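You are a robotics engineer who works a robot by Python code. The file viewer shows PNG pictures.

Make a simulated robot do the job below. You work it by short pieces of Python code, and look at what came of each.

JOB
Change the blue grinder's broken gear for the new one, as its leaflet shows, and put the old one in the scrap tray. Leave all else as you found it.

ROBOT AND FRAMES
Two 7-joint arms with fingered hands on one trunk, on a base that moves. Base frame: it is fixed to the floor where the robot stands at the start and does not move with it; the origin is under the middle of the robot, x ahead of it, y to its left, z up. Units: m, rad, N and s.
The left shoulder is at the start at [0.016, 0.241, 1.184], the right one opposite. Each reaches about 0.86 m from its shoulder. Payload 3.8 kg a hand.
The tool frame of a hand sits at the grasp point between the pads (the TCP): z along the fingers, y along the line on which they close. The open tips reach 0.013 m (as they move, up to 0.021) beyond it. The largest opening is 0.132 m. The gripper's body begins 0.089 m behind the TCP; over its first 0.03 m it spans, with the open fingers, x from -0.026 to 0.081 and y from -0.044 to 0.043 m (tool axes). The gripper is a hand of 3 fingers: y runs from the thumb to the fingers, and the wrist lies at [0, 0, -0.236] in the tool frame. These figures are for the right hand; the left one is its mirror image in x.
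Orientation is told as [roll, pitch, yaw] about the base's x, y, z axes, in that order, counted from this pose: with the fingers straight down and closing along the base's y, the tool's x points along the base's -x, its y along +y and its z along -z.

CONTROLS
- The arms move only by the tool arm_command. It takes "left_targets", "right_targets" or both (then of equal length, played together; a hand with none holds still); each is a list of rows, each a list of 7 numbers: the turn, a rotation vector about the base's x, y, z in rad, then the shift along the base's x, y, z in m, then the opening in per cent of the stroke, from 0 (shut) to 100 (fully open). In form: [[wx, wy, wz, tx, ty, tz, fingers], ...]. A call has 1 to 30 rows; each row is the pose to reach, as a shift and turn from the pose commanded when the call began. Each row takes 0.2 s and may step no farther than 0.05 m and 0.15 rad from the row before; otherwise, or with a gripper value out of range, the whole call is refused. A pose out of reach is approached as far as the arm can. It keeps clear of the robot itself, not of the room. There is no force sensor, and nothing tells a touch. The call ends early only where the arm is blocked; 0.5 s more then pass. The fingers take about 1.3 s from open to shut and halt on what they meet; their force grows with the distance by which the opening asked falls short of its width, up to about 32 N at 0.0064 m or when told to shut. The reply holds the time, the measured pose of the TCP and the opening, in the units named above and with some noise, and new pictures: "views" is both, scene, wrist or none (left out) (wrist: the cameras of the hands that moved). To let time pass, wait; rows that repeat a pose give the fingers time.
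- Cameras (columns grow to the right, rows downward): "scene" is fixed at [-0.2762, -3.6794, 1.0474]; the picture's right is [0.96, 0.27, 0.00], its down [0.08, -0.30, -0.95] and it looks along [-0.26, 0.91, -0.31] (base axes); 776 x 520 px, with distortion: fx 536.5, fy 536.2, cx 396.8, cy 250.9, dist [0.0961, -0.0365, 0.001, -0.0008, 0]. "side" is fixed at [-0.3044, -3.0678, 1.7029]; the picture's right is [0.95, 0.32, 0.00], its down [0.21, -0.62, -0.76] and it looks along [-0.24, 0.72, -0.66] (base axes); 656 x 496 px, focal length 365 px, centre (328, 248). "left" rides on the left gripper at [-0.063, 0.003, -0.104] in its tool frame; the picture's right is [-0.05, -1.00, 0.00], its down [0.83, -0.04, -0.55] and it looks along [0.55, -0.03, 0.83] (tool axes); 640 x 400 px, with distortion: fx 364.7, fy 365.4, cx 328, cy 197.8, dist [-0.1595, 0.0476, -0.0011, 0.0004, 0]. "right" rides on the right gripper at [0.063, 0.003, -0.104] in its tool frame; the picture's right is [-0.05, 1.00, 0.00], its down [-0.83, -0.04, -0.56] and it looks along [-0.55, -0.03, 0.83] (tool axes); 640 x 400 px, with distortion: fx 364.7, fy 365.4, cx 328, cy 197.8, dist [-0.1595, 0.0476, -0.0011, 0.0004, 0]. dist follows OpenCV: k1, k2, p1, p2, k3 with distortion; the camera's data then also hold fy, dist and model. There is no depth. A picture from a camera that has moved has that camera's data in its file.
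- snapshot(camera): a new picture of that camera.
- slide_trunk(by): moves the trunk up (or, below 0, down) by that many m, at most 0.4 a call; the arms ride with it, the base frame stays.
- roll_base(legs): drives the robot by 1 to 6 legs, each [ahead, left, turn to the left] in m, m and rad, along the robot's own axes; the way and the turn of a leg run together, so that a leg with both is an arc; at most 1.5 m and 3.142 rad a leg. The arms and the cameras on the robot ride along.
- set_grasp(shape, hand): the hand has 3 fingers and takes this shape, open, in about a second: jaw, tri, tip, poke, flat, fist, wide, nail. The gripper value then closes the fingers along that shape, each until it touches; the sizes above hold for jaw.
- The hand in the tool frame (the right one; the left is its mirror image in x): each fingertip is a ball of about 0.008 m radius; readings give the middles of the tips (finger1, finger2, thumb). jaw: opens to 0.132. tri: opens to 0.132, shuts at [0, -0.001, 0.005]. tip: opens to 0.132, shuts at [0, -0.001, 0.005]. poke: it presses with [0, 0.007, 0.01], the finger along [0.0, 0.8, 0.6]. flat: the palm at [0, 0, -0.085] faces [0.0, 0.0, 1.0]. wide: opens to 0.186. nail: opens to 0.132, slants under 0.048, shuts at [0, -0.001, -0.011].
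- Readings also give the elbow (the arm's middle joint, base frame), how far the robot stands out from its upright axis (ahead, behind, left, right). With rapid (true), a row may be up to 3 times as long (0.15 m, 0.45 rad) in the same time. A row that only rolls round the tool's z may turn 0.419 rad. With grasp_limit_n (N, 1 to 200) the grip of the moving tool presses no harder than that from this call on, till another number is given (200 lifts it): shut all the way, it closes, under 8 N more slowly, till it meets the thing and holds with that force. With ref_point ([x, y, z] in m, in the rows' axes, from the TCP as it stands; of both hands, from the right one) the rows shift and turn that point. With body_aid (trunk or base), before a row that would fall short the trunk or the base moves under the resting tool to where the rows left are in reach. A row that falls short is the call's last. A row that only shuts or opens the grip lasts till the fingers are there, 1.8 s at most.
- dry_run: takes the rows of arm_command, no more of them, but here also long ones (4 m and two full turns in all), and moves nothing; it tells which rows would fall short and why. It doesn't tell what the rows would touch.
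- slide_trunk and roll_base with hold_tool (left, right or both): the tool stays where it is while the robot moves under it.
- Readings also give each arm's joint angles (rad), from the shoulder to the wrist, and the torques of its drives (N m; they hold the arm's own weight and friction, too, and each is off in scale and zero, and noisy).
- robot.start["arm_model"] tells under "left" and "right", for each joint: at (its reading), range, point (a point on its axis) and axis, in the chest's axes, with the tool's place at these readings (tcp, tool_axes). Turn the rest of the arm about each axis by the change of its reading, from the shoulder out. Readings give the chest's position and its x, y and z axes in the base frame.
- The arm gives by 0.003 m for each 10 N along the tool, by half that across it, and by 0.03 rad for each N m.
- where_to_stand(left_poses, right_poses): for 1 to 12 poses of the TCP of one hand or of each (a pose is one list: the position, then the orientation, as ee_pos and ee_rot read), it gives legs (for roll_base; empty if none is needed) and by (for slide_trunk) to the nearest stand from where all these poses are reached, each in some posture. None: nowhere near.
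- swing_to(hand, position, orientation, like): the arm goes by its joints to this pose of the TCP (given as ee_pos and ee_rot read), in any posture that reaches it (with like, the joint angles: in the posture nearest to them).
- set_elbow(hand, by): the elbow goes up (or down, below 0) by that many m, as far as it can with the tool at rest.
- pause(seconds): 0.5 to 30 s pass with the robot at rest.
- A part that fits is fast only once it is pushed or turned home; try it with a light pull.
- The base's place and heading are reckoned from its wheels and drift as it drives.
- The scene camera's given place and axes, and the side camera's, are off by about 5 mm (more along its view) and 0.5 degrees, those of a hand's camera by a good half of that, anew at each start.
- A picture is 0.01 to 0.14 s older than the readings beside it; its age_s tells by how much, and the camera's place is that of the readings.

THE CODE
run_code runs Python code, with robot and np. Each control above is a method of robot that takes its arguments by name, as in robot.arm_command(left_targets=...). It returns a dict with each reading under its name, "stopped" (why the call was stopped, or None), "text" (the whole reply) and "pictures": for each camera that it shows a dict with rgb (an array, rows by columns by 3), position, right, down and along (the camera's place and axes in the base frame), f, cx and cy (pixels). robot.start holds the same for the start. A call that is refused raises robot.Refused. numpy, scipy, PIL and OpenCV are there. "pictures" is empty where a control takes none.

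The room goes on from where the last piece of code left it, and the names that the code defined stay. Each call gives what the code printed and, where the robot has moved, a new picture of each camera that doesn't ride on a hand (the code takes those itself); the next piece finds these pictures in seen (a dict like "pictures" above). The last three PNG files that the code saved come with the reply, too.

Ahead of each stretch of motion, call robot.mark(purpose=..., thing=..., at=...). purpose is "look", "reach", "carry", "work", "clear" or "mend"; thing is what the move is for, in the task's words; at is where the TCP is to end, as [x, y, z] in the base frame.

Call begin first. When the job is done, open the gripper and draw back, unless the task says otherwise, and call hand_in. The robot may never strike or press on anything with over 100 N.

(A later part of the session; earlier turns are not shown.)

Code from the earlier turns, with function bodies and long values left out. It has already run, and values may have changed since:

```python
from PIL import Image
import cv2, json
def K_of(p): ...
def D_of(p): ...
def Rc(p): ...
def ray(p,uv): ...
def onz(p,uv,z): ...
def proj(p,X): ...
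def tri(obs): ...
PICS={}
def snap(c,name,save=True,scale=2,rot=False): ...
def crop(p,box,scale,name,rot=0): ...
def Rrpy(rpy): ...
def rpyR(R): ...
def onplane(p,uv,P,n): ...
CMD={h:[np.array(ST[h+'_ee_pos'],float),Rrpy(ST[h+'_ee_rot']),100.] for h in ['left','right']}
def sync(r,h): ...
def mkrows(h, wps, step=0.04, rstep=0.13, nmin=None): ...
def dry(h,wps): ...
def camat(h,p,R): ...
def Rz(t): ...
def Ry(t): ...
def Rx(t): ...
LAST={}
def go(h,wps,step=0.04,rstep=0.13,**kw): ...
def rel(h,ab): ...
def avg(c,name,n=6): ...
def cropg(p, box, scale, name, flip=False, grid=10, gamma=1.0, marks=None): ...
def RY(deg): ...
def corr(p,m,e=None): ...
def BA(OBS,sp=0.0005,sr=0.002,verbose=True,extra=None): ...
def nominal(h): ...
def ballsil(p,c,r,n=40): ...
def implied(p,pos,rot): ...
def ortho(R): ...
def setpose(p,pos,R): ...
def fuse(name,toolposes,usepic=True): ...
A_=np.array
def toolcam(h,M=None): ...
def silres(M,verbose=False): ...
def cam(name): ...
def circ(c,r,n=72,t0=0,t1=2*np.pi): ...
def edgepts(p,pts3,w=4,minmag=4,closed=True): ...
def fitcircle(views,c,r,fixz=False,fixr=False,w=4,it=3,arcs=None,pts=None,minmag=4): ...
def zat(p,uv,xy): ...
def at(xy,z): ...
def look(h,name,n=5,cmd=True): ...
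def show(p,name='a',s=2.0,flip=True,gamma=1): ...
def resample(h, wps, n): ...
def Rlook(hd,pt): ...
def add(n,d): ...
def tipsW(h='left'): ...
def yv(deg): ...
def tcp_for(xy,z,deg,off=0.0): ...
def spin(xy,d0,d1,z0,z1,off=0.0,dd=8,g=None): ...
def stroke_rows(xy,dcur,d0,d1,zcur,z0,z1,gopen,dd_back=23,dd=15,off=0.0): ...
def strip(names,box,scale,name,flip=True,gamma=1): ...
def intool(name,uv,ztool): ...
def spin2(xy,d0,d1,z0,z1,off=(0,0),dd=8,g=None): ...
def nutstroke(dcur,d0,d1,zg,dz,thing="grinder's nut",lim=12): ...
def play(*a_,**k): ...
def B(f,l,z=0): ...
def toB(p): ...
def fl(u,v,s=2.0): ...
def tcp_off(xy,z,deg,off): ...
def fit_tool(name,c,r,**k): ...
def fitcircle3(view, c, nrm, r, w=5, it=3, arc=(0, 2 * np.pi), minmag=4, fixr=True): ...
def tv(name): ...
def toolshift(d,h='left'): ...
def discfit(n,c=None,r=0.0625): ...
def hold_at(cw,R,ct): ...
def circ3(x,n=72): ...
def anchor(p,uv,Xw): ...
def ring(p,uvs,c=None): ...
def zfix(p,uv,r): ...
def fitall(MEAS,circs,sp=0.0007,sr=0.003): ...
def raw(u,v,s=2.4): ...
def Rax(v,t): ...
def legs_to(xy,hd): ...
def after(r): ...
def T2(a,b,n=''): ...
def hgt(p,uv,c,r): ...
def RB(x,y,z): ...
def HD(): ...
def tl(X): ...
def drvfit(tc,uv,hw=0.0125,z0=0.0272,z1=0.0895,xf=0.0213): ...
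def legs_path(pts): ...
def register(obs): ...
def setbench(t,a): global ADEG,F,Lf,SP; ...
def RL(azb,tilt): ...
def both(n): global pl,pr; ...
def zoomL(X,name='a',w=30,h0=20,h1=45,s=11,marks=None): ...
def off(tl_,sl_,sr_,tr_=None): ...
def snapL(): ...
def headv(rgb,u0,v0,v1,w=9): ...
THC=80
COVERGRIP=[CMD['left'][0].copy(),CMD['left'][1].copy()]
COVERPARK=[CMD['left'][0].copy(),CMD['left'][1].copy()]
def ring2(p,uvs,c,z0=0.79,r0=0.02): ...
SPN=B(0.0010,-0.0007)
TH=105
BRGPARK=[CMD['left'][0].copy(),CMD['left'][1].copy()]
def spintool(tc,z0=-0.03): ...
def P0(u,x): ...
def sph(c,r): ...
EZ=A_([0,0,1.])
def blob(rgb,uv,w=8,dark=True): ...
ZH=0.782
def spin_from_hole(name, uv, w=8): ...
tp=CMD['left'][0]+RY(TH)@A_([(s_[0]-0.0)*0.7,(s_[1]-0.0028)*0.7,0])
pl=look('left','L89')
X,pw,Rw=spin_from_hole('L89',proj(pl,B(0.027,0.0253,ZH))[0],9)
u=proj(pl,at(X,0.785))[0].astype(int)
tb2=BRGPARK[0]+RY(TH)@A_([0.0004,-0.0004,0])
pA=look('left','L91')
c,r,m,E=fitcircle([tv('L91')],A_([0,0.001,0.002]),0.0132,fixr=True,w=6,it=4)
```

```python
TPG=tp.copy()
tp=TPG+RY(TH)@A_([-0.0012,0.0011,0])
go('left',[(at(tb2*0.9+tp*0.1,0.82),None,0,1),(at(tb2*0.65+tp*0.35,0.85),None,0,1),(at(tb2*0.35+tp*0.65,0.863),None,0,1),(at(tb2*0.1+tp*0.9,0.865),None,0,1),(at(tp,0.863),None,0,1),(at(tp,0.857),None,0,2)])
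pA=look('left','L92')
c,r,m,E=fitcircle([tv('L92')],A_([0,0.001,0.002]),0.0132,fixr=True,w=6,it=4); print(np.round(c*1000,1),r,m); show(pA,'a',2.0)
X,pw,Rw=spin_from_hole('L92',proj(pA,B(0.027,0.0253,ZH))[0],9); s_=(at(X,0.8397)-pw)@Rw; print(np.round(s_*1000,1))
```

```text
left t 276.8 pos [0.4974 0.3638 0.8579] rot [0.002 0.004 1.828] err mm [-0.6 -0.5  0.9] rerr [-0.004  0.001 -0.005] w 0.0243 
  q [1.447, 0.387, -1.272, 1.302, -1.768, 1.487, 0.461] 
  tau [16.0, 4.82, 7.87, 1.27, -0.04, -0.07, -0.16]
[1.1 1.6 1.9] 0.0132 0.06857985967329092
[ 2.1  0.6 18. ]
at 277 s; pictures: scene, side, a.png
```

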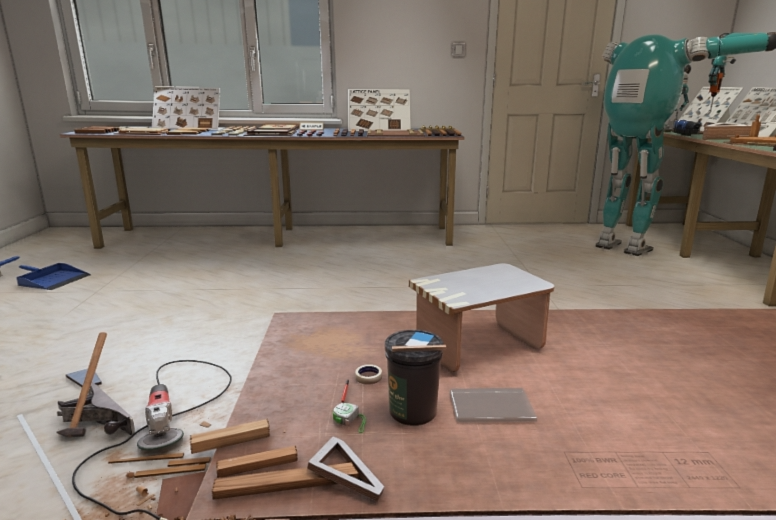

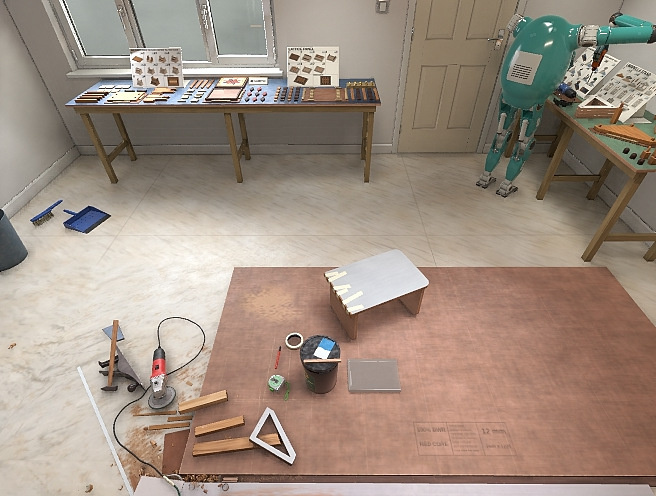

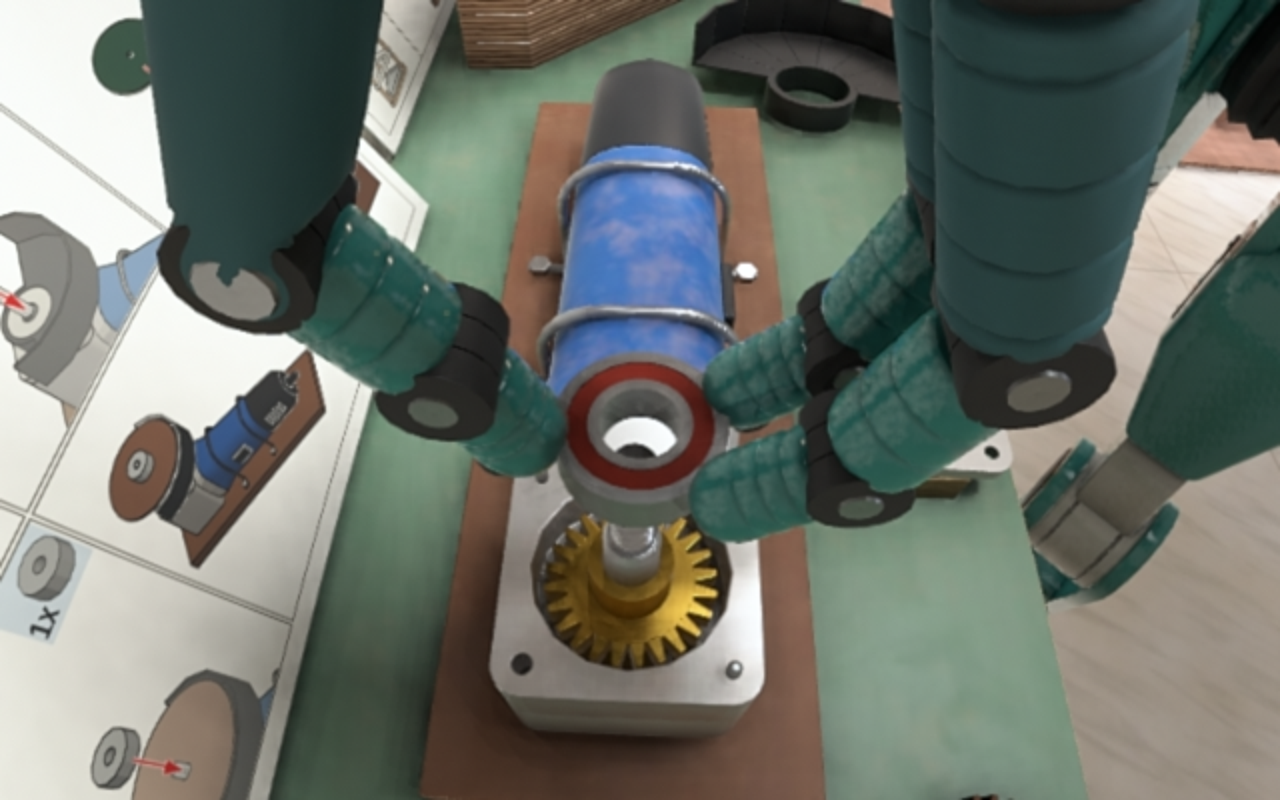

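```python
tp=tp+RY(TH)@A_([0.0006,-0.0006,0])
go('left',[(at(tp,0.852),None,0,1),(at(tp,0.84),None,0,2),(at(tp,0.819),None,0,3)])
pA=look('left','L93'); show(pA,'a',2.0)
X,pw,Rw=spin_from_hole('L93',proj(pA,B(0.027,0.0253,ZH))[0],10); s_=(at(X,0.805)-pw)@Rw; print(np.round(s_*1000,1))
```

```text
left t 278.4 pos [0.4974 0.3626 0.8186] rot [0.002 0.003 1.828] err mm [-1.3 -1.3 -0.4] rerr [-0.003  0.001 -0.005] w 0.0243 
  q [1.398, 0.353, -1.309, 1.25, -1.81, 1.428, 0.44] 
  tau [15.58, 4.99, 7.63, 1.9, -0.04, -0.06, -0.14]
[ 0.9  0.8 14.1]
at 278 s; pictures: scene, side, a.png
```

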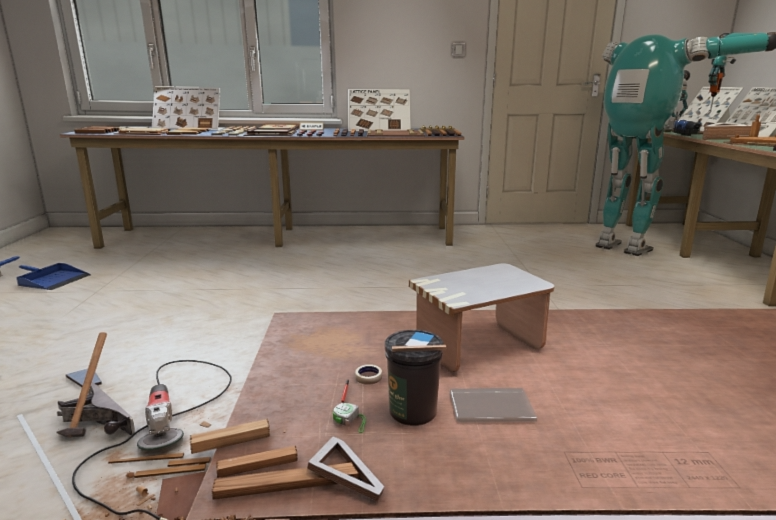

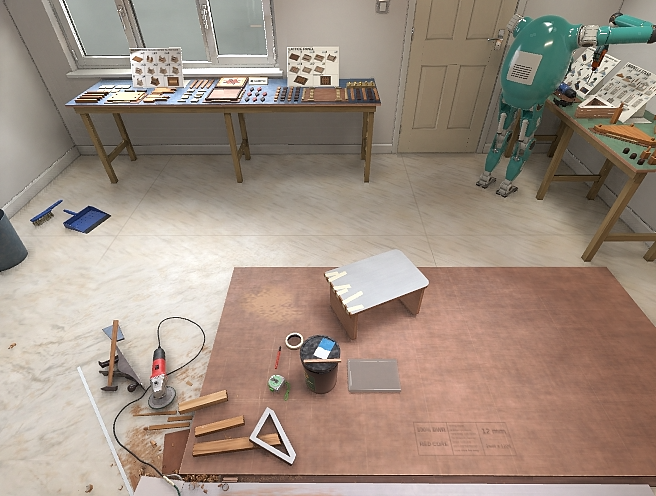

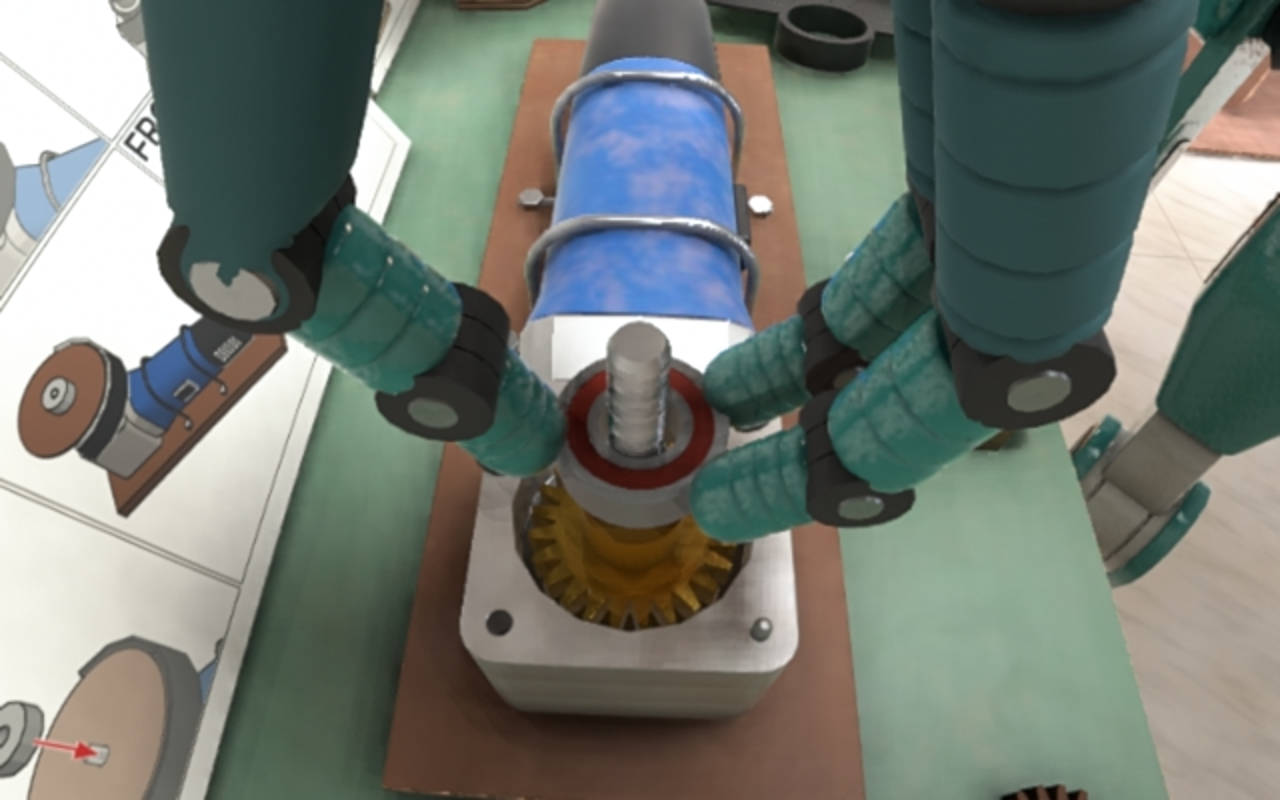

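```python
tp=tp+RY(TH)@A_([0,-0.0005,0])
go('left',[(at(tp,0.814),None,0,1),(at(tp,0.808),None,0,1),(at(tp,0.8005),None,0,2)])
pA=look('left','L94'); show(pA,'a',2.0); print(LAST['left_fingertips'])
c,r,m,E=fitcircle([tv('L94')],A_([0.001,0.001,0.002]),0.0132,fixr=True,w=5,it=4); print(np.round(c*1000,1),r,m)
ims=[cv2.resize(PICS[k]['rgb'][120:290,260:390][::-1,::-1],None,fx=4.5,fy=4.5,interpolation=cv2.INTER_CUBIC) for k in('L72','L94')]
Image.fromarray(np.hstack(ims)).save('b.png')
```

```text
left t 279.7 pos [0.4988 0.3632 0.8044] rot [0.001 0.002 1.831] err mm [-0.4 -0.8  3.9] rerr [-0.002  0.    -0.002] w 0.0246 
  q [1.381, 0.332, -1.323, 1.21, -1.824, 1.401, 0.424] 
  tau [13.71, 2.17, 6.3, 2.35, 0.49, -0.5, -0.12]
[[-0.0115, 0.0183, 0.0042], [0.0121, 0.0209, 0.0047], [0.0005, -0.0201, 0.0043]]
[1.1 2.  1.7] 0.0132 0.06074331265443558
at 280 s; pictures: scene, side, a.png, b.png
```

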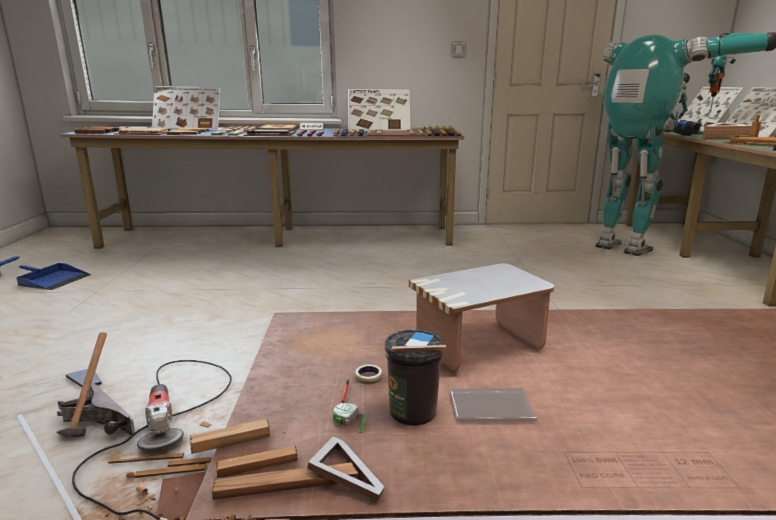

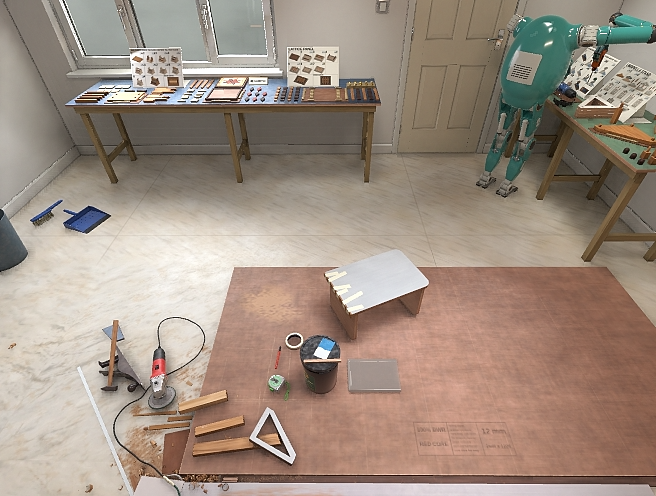

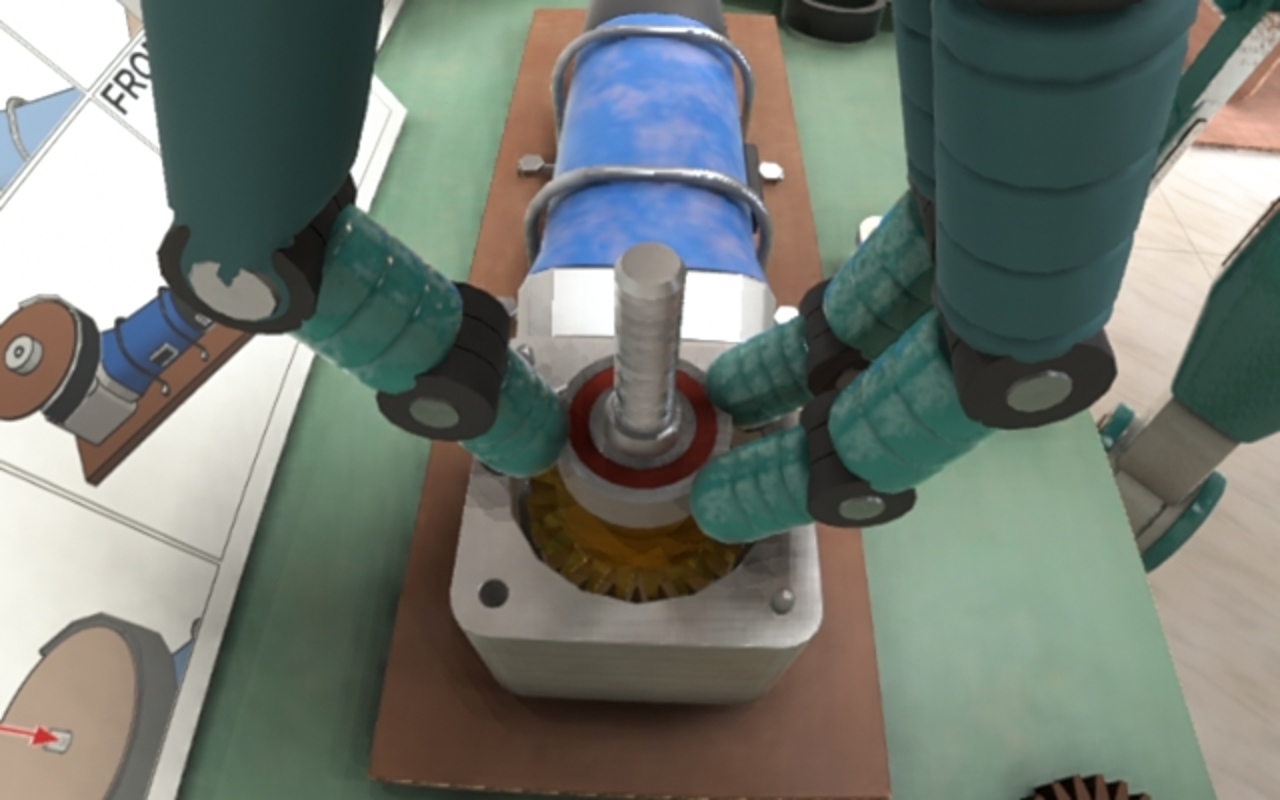

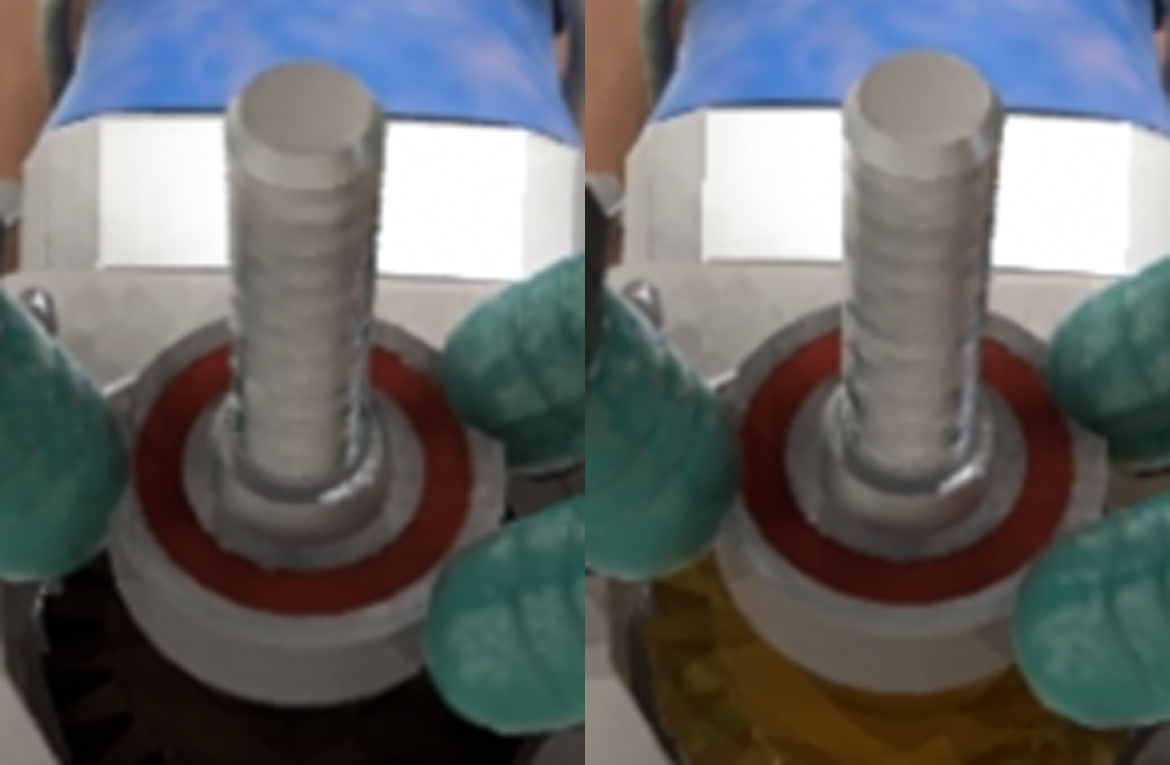

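```python
robot.mark(purpose='clear',thing="grinder's bearing",at=list(map(float,at(tp,0.86))))
go('left',[(at(tp,0.802),None,28,1),(at(tp,0.83),None,34,1),(at(tp,0.862),None,38,1)],quiet=True)
pA=look('left','L95')
tb=COVERPARK[0].copy()
robot.mark(purpose='reach',thing="grinder's cover",at=list(map(float,at(tb,0.757))))
go('left',[(at(tp*0.72+tb*0.28,0.862),RY(99),40,1),(at(tp*0.15+tb*0.85,0.83),RY(86),42,2),(at(tb,0.79),RY(THC),42,2),(at(tb,0.766),None,40,1),(at(tb,0.757),None,38,2)])
pl=look('left','L96'); show(pA,'a',2.0); show(pl,'b',2.0)
c,r,m,E=fitcircle([tv('L96')],A_([0,0.001,0.0]),0.0209,fixr=True,w=6,it=4); print(np.round(c*1000,1),r,m)
c,r,m,E=fitcircle([tv('L67')],A_([0,0.001,0.0]),0.0209,fixr=True,w=6,it=4); print(np.round(c*1000,1),r,m)
```

```text
left t 282.7 pos [0.4204 0.2453 0.7578] rot [-0.002  0.003  1.396] err mm [ 0.3 -1.3  0.8] rerr [-0.003 -0.001 -0.   ] w 0.05 
  q [1.267, 0.412, -1.482, 1.724, -1.993, 1.367, 0.447] 
  tau [13.0, 3.72, 7.41, 2.99, -0.05, -0.04, -0.17]
[-1.7  0.1 -0.9] 0.0209 0.06783532750345364
[-2.3  1.3 -2.6] 0.0209 0.223327408265004
at 283 s; pictures: scene, side, a.png, b.png
```

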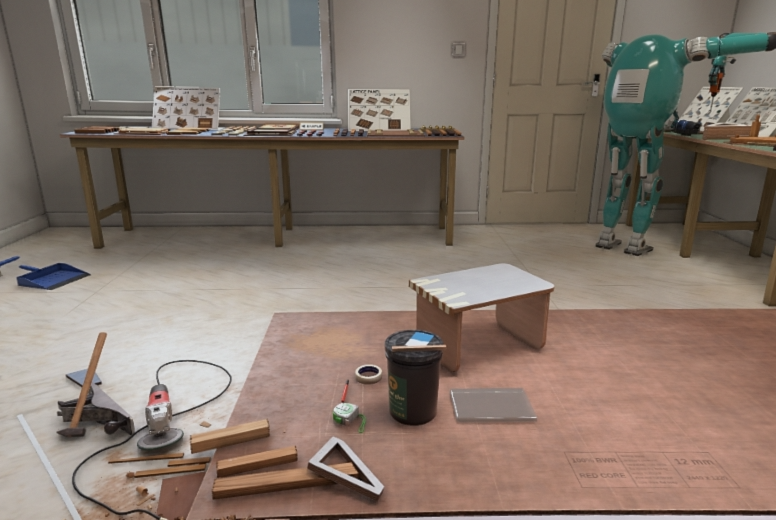

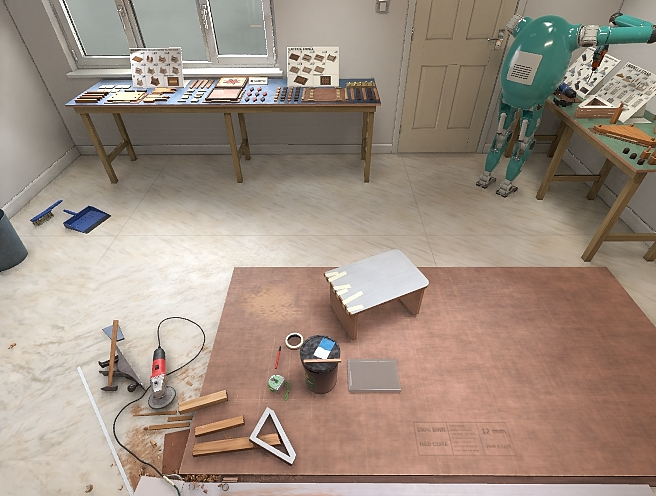

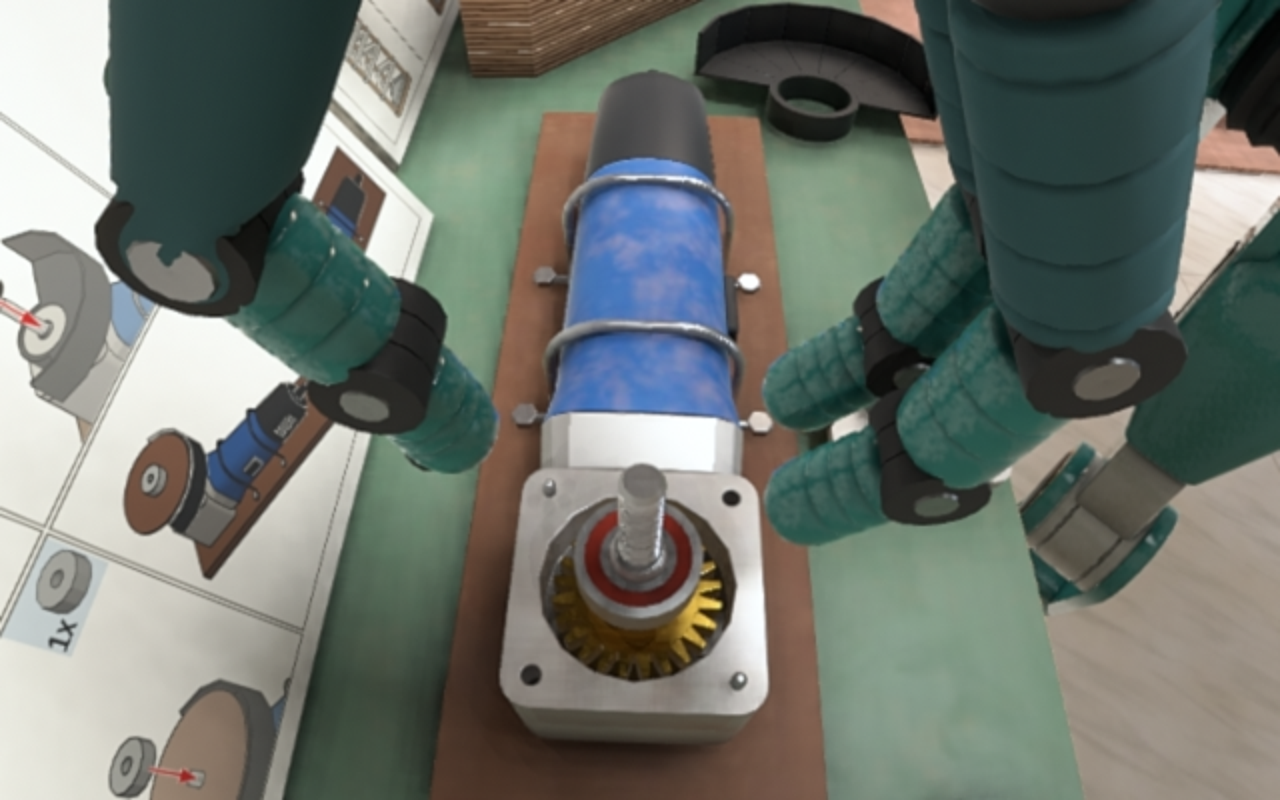

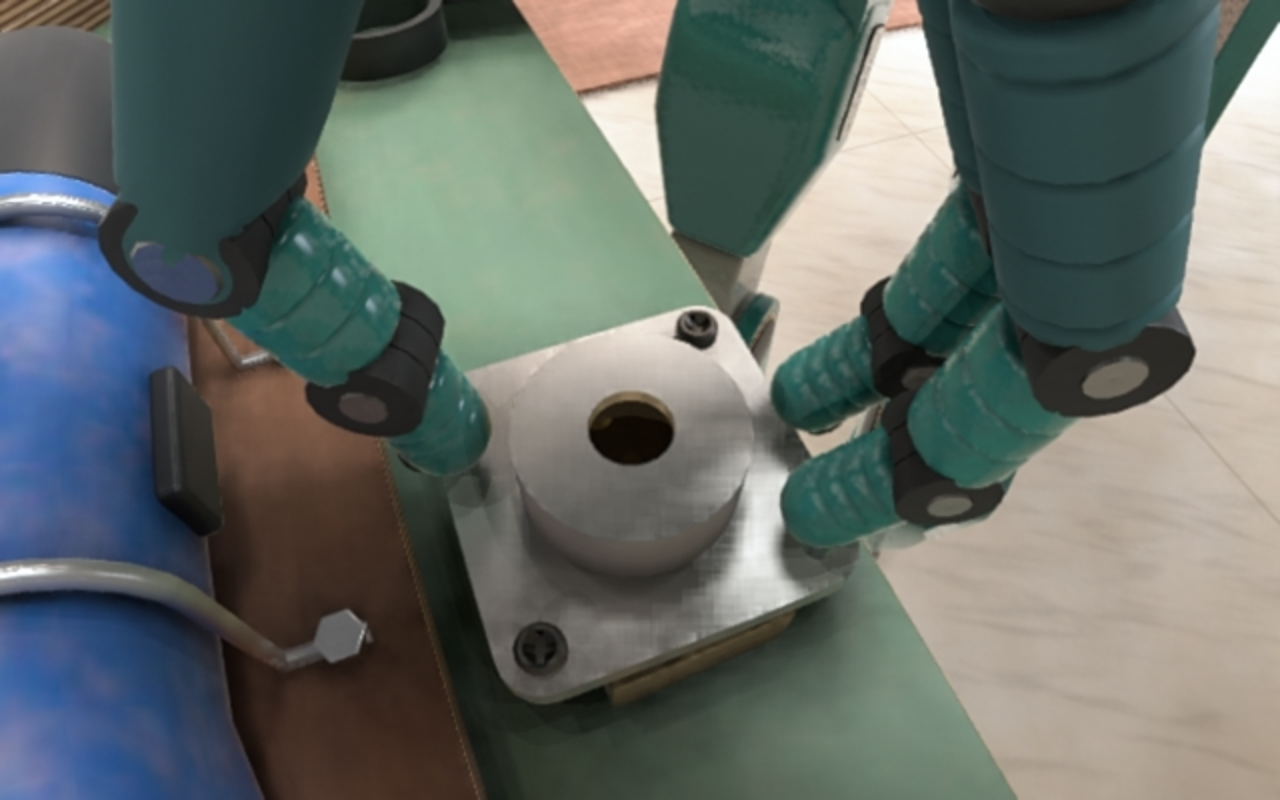

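```python
tb=tb+RY(THC)@A_([-0.0007,-0.0007,0])
go('left',[(at(tb,0.757),None,33,1),(None,None,0,1),(None,None,0,2)],grasp_limit_n=12); print(LAST['left_fingertips'])
tp=COVERGRIP[0].copy()
robot.mark(purpose='carry',thing="grinder's cover",at=list(map(float,tp)))
go('left',[(at(tb,0.763),None,0,1),(at(tb,0.785),None,0,1),(at(tb*0.9+tp*0.1,0.825),None,0,1),(at(tb*0.7+tp*0.3,0.86),None,0,1),(at(tb*0.42+tp*0.58,0.878),None,0,1),(at(tb*0.13+tp*0.87,0.878),None,0,1),(at(tp,0.874),None,0,1),(at(tp,0.866),None,0,2)])
pl=look('left','L97'); show(pl,'a',2.0); print(LAST['left_fingertips'])
ims=[cv2.resize(PICS[k]['rgb'][20:260,195:425][::-1,::-1],None,fx=3,fy=3,interpolation=cv2.INTER_CUBIC) for k in('L68','L97')]
Image.fromarray(np.hstack(ims)).save('b.png')
```

```text
left t 284.4 pos [0.4207 0.2462 0.7573] rot [-0.003  0.003  1.396] err mm [-0.2 -1.   0.3] rerr [-0.003 -0.002 -0.   ] w 0.0347 
  q [1.267, 0.41, -1.482, 1.719, -1.993, 1.367, 0.445] 
  tau [12.98, 3.43, 7.76, 2.8, 0.03, -0.01, -0.21]
[[-0.0124, 0.0252, 0.005], [0.0117, 0.0257, 0.0047], [-0.0004, -0.0251, 0.004]]
left t 286.6 pos [0.4979 0.3605 0.8664] rot [-0.003  0.003  1.396] err mm [ 0.2 -1.2  0.4] rerr [-0.003 -0.002 -0.   ] w 0.0345 
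  q [1.484, 0.4, -1.306, 1.316, -1.728, 1.47, 0.044] 
  tau [16.09, 4.9, 8.13, 1.0, 0.01, -0.05, -0.15]
[[-0.0121, 0.0251, 0.0051], [0.0117, 0.0251, 0.0062], [-0.0004, -0.0251, 0.004]]
at 287 s; pictures: scene, side, a.png, b.png
```

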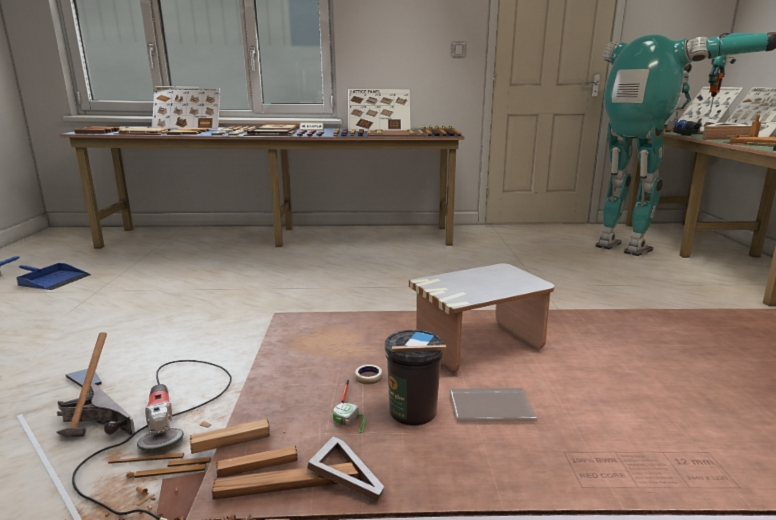

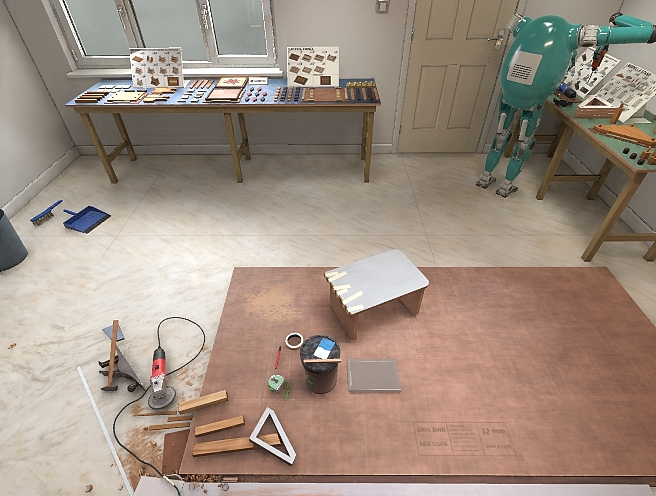

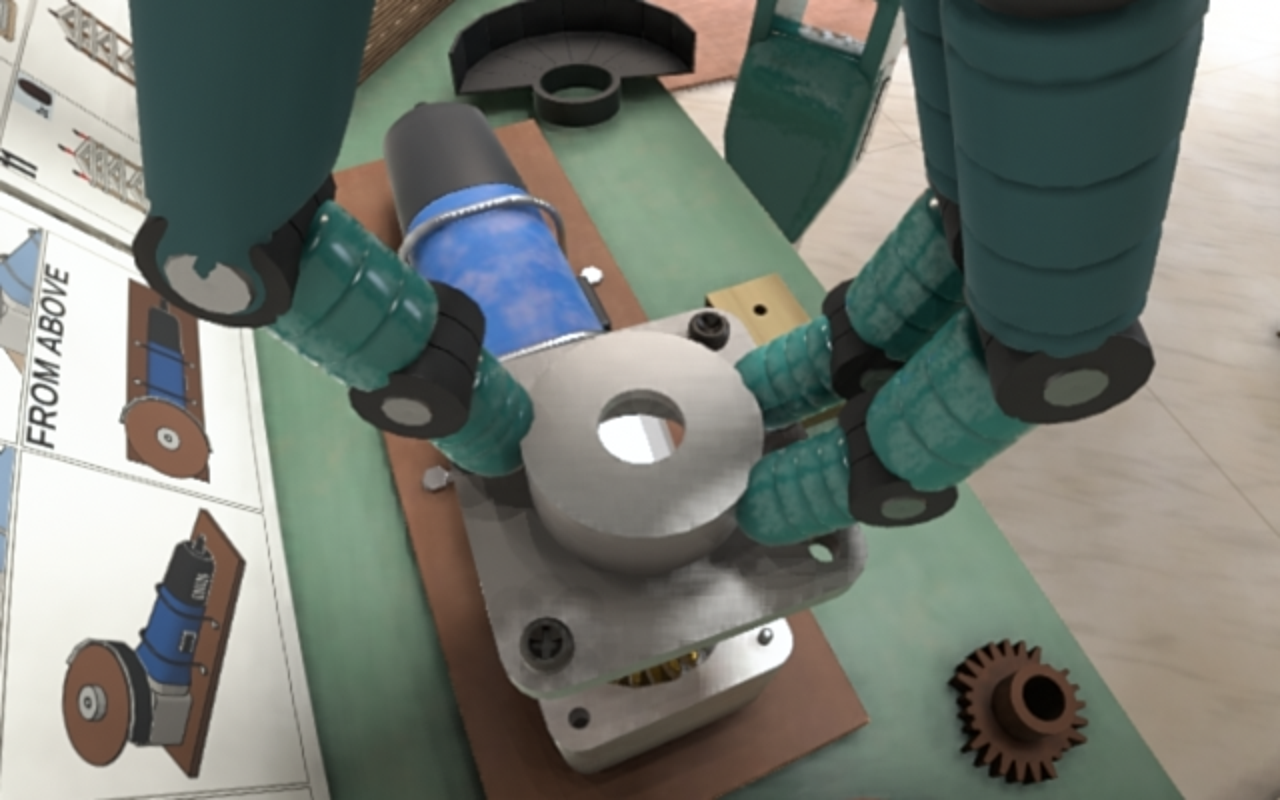

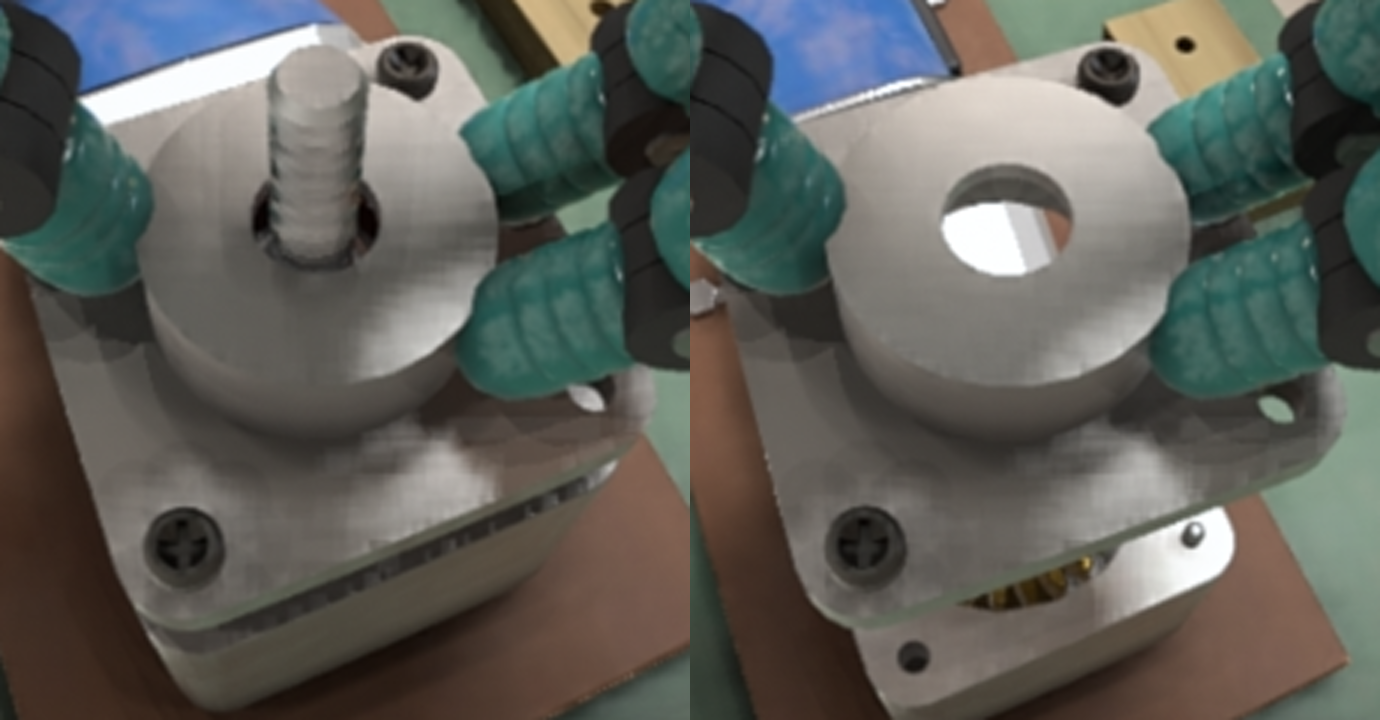

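```python
def tz(tc,uv,z): return onplane(tc,uv,[0,0,z],EZ)
def edgeline(tc,a,b,z,n=25,w=4):
    # sub-pixel edge between two raw points, returned as angle and points in the tool plane z
    g=cv2.GaussianBlur(tc['rgb'].astype(np.float32),(0,0),0.7); a=A_(a);b=A_(b); d=(b-a)/np.linalg.norm(b-a); nr=A_([-d[1],d[0]]); P=[]
    for t in np.linspace(0,1,n):
        c=a+(b-a)*t; s=np.linspace(-w,w,8*w+1); q=(c+np.outer(s,nr)).astype(np.float32)
        v=cv2.remap(g,q[:,0][None],q[:,1][None],cv2.INTER_LINEAR)[0]; gr=np.linalg.norm(np.gradient(v,axis=0),axis=1); P.append(tz(tc,q[gr.argmax()],z)[:2])
    P=A_(P); 
    for k in range(3):
        m=P.mean(0); u=np.linalg.svd(P-m)[2][0]; e=(P-m)@A_([-u[1],u[0]]); P=P[np.abs(e)<max(1.5*e.std(),5e-5)]
    return np.degrees(np.arctan2(u[1],u[0]))%180,m,len(P)
for n,s1,s2,ph in[('L68',(551,643),(702,323),(821,544)),('L97',(547,642),(709,328),(821,552))]:
    tc=tv(n); c,r,m,E=fitcircle([tc],A_([0,0.001,-0.0005]),0.0076,fixz=True,w=5,it=4)
    a_=tz(tc,blob(tc['rgb'],fl(*s1),16),0.0135); b_=tz(tc,fl(*s2),0.012); p_=tz(tc,fl(*ph),0.0185)
    print(n,'hole',np.round(c*1000,1),round(r*1000,2),'scr',np.round(a_*1000,1),np.round(b_*1000,1),'pin',np.round(p_*1000,1))
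    print('  ang scr',np.degrees(np.arctan2(*(b_-a_)[[1,0]])),np.linalg.norm((b_-a_)[:2]),'mid',np.round((a_+b_)*500,1),'ang pin',np.degrees(np.arctan2(*(p_-c)[[1,0]])),np.linalg.norm((p_-c)[:2]))
tc=tv('L97'); zz=0.866-ZH
h_=tz(tc,blob(tc['rgb'],fl(578,717),8),zz); q_=tz(tc,fl(765.5,636.5),zz-0.002); print('housing hole',np.round(h_*1000,1),'pin',np.round(q_*1000,1),np.linalg.norm((h_-q_)[:2]),np.degrees(np.arctan2(*(q_-h_)[[1,0]])))
u=(q_-h_)[:2]; u/=np.linalg.norm(u); ctr=(h_+q_)[:2]/2+0.026*A_([u[1],-u[0]]); print('housing centre',ctr*1000)
print('edges cover',edgeline(tc,fl(575,693),fl(800,609),0.0215),'housing',edgeline(tc,fl(600,731),fl(760,672),zz))
cropg(tc,(215,5,385,140),6.5,'a',flip=True,grid=20)
```

```text
L68 hole [-0.8  1.7 -0.5] 7.4 scr [-35.7 -11.   13.5] [32.8 13.8 12. ] pin [-13.5  36.2  18.5]
  ang scr 19.90225336938887 0.07285691015530861 mid [-1.4  1.4 12.7] ang pin 110.29166693456443 0.03678016064468849
L97 hole [-1.   1.8 -0.5] 7.51 scr [-35.6 -11.9  13.5] [31.5 15.3 12. ] pin [-15.1  36.   18.5]
  ang scr 22.060533046612882 0.07239996730724713 mid [-2.   1.7 12.7] ang pin 112.42887222943405 0.03698423864246012
housing hole [-35.  -10.6  84. ] pin [-12.8  36.6  82. ] 0.0521742715478376 64.79574862646186
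housing centre [-0.3867  1.9531]
edges cover (np.float64(67.58355600141147), array([-0.0336,  0.0122]), 15) housing (np.float64(65.47890610892019), array([-0.0304,  0.017 ]), 17)
at 287 s; pictures: a.png
```

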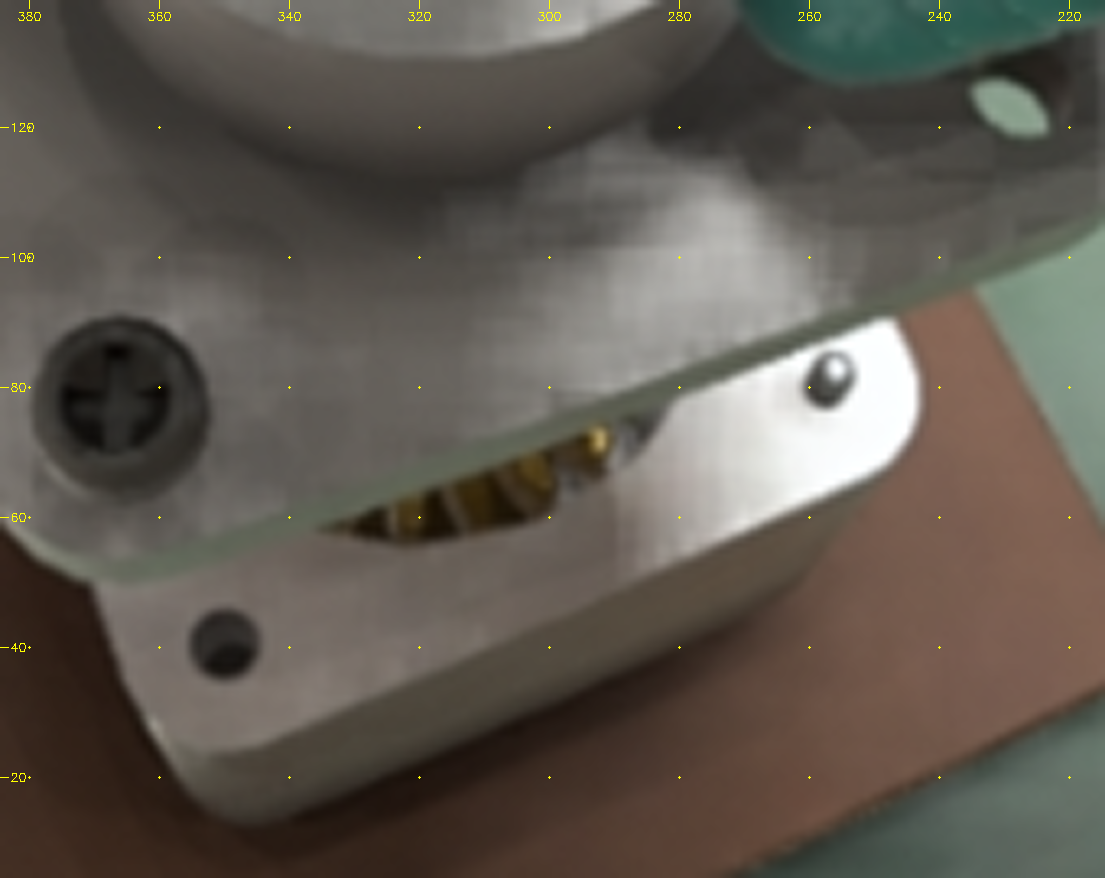

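```python
TH2=82.15
tp=CMD['left'][0]+RY(THC)@A_([0.0005,0.0001,0])
go('left',[(at(tp,0.85),RY(TH2),0,2),(at(tp,0.836),None,0,2),(at(tp,0.8235),None,0,2)])
pl=look('left','L98'); show(pl,'a',2.0); tc=tv('L98')
c,r,m,E=fitcircle([tc],A_([0,0.001,-0.016]),0.004,fixr=True,w=6,it=4); print('spindle',np.round(c*1000,1),m)
cropg(tc,(215,5,385,250),4.5,'b',flip=True,grid=20)
```

```text
left t 288.2 pos [0.4972 0.359  0.8236] rot [-0.001  0.004  1.432] err mm [-0.3 -2.2  0.1] rerr [-0.004 -0.    -0.002] w 0.0345 
  q [1.426, 0.363, -1.344, 1.269, -1.773, 1.407, 0.063] 
  tau [16.06, 5.26, 7.96, 1.7, -0.01, -0.07, -0.14]
spindle [ -2.6   0.7 -17.2] 0.10182473617984097
at 288 s; pictures: scene, side, a.png, b.png
```

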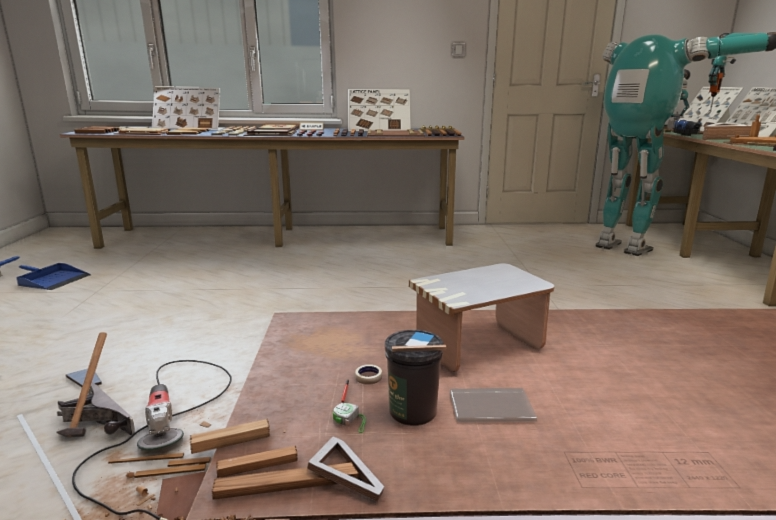

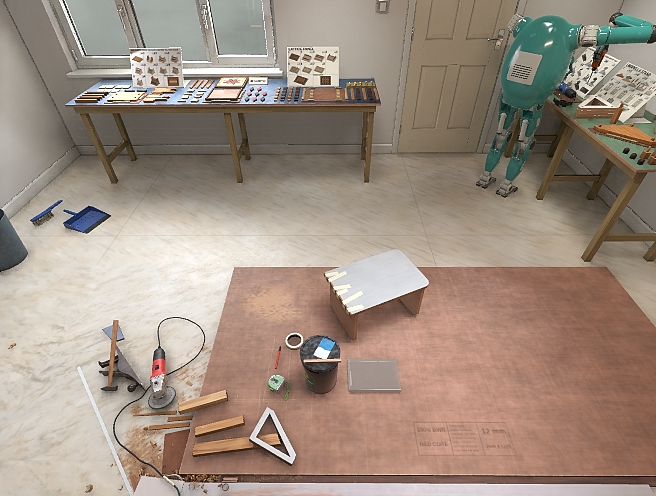

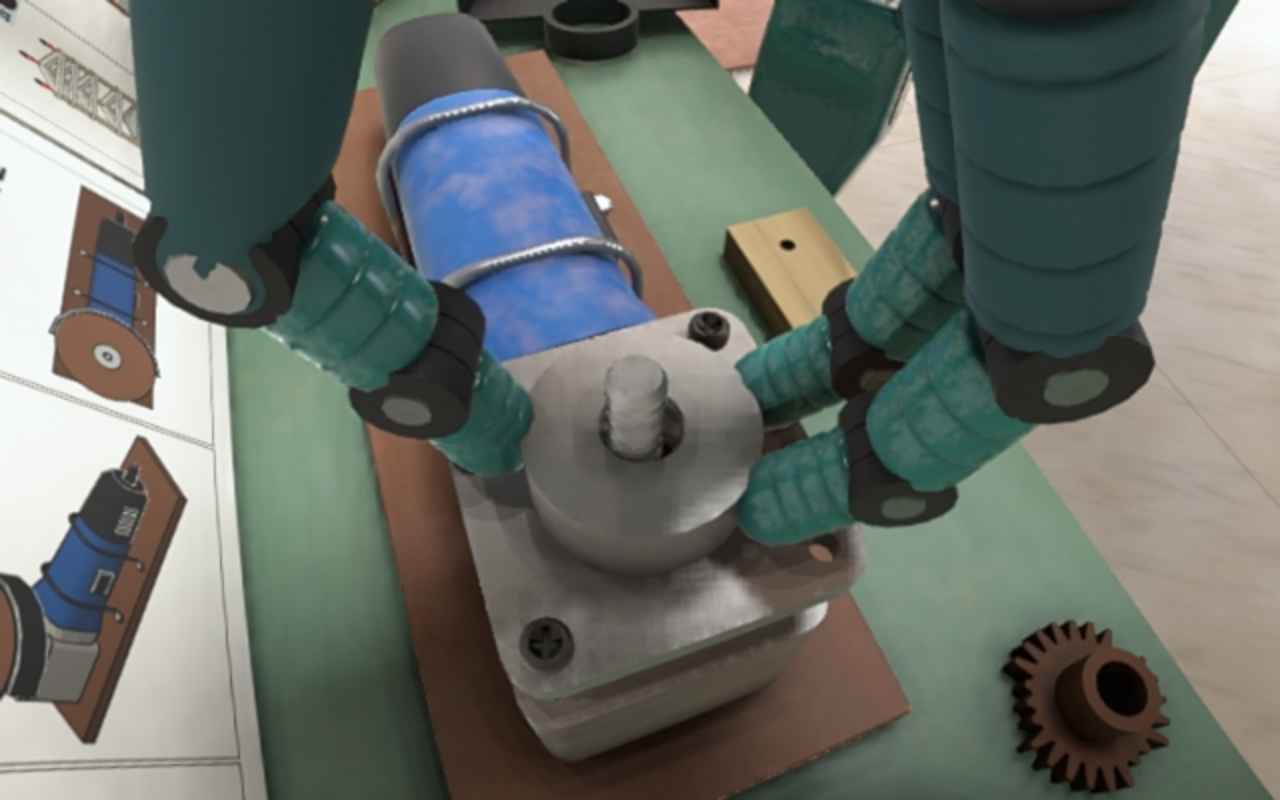

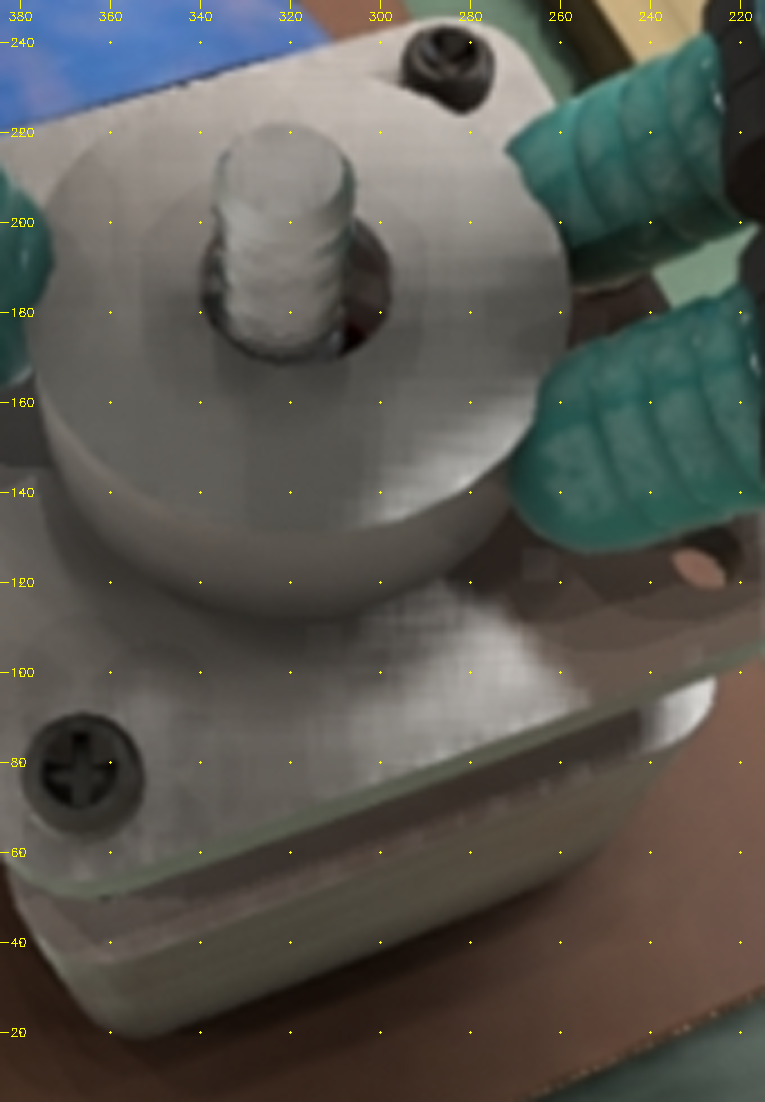

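```python
tp=tp+RY(TH2)@A_([-0.0008,-0.0010,0])
go('left',[(at(tp,0.8215),None,0,1),(at(tp,0.8135),None,0,2)])
pl=look('left','L99'); tc=tv('L99')
for n in('L68','L99'):
    c,r,m,E=fitcircle([tv(n)],A_([0,0.001,-0.026]),0.004,fixz=True,w=6,it=4); print(n,'spindle',np.round(c*1000,1),r,m)
    print(edgeline(tv(n),fl(580,712),fl(780,632),0.8138-ZH,w=3))
ims=[cv2.resize(PICS[k]['rgb'][20:260,195:425][::-1,::-1],None,fx=3,fy=3,interpolation=cv2.INTER_CUBIC) for k in('L68','L99')]
Image.fromarray(np.hstack(ims)).save('b.png')
```

```text
left t 289.3 pos [0.4979 0.3613 0.8143] rot [-0.001  0.004  1.432] err mm [-0.7 -0.5  0.8] rerr [-0.004 -0.    -0.002] w 0.0346 
  q [1.415, 0.349, -1.351, 1.237, -1.78, 1.391, 0.047] 
  tau [14.91, 3.98, 6.84, 0.86, 0.13, -0.05, -0.22]
L68 spindle [  0.3   1.9 -26. ] 0.005180255887022205 0.1341749266488088
(np.float64(65.10119699361073), array([-0.0334,  0.0125]), 15)
L99 spindle [  1.    2.1 -26. ] 0.004666062685793275 0.19948521814922363
(np.float64(66.269492066123), array([-0.0331,  0.012 ]), 18)
at 289 s; pictures: scene, side, b.png
```

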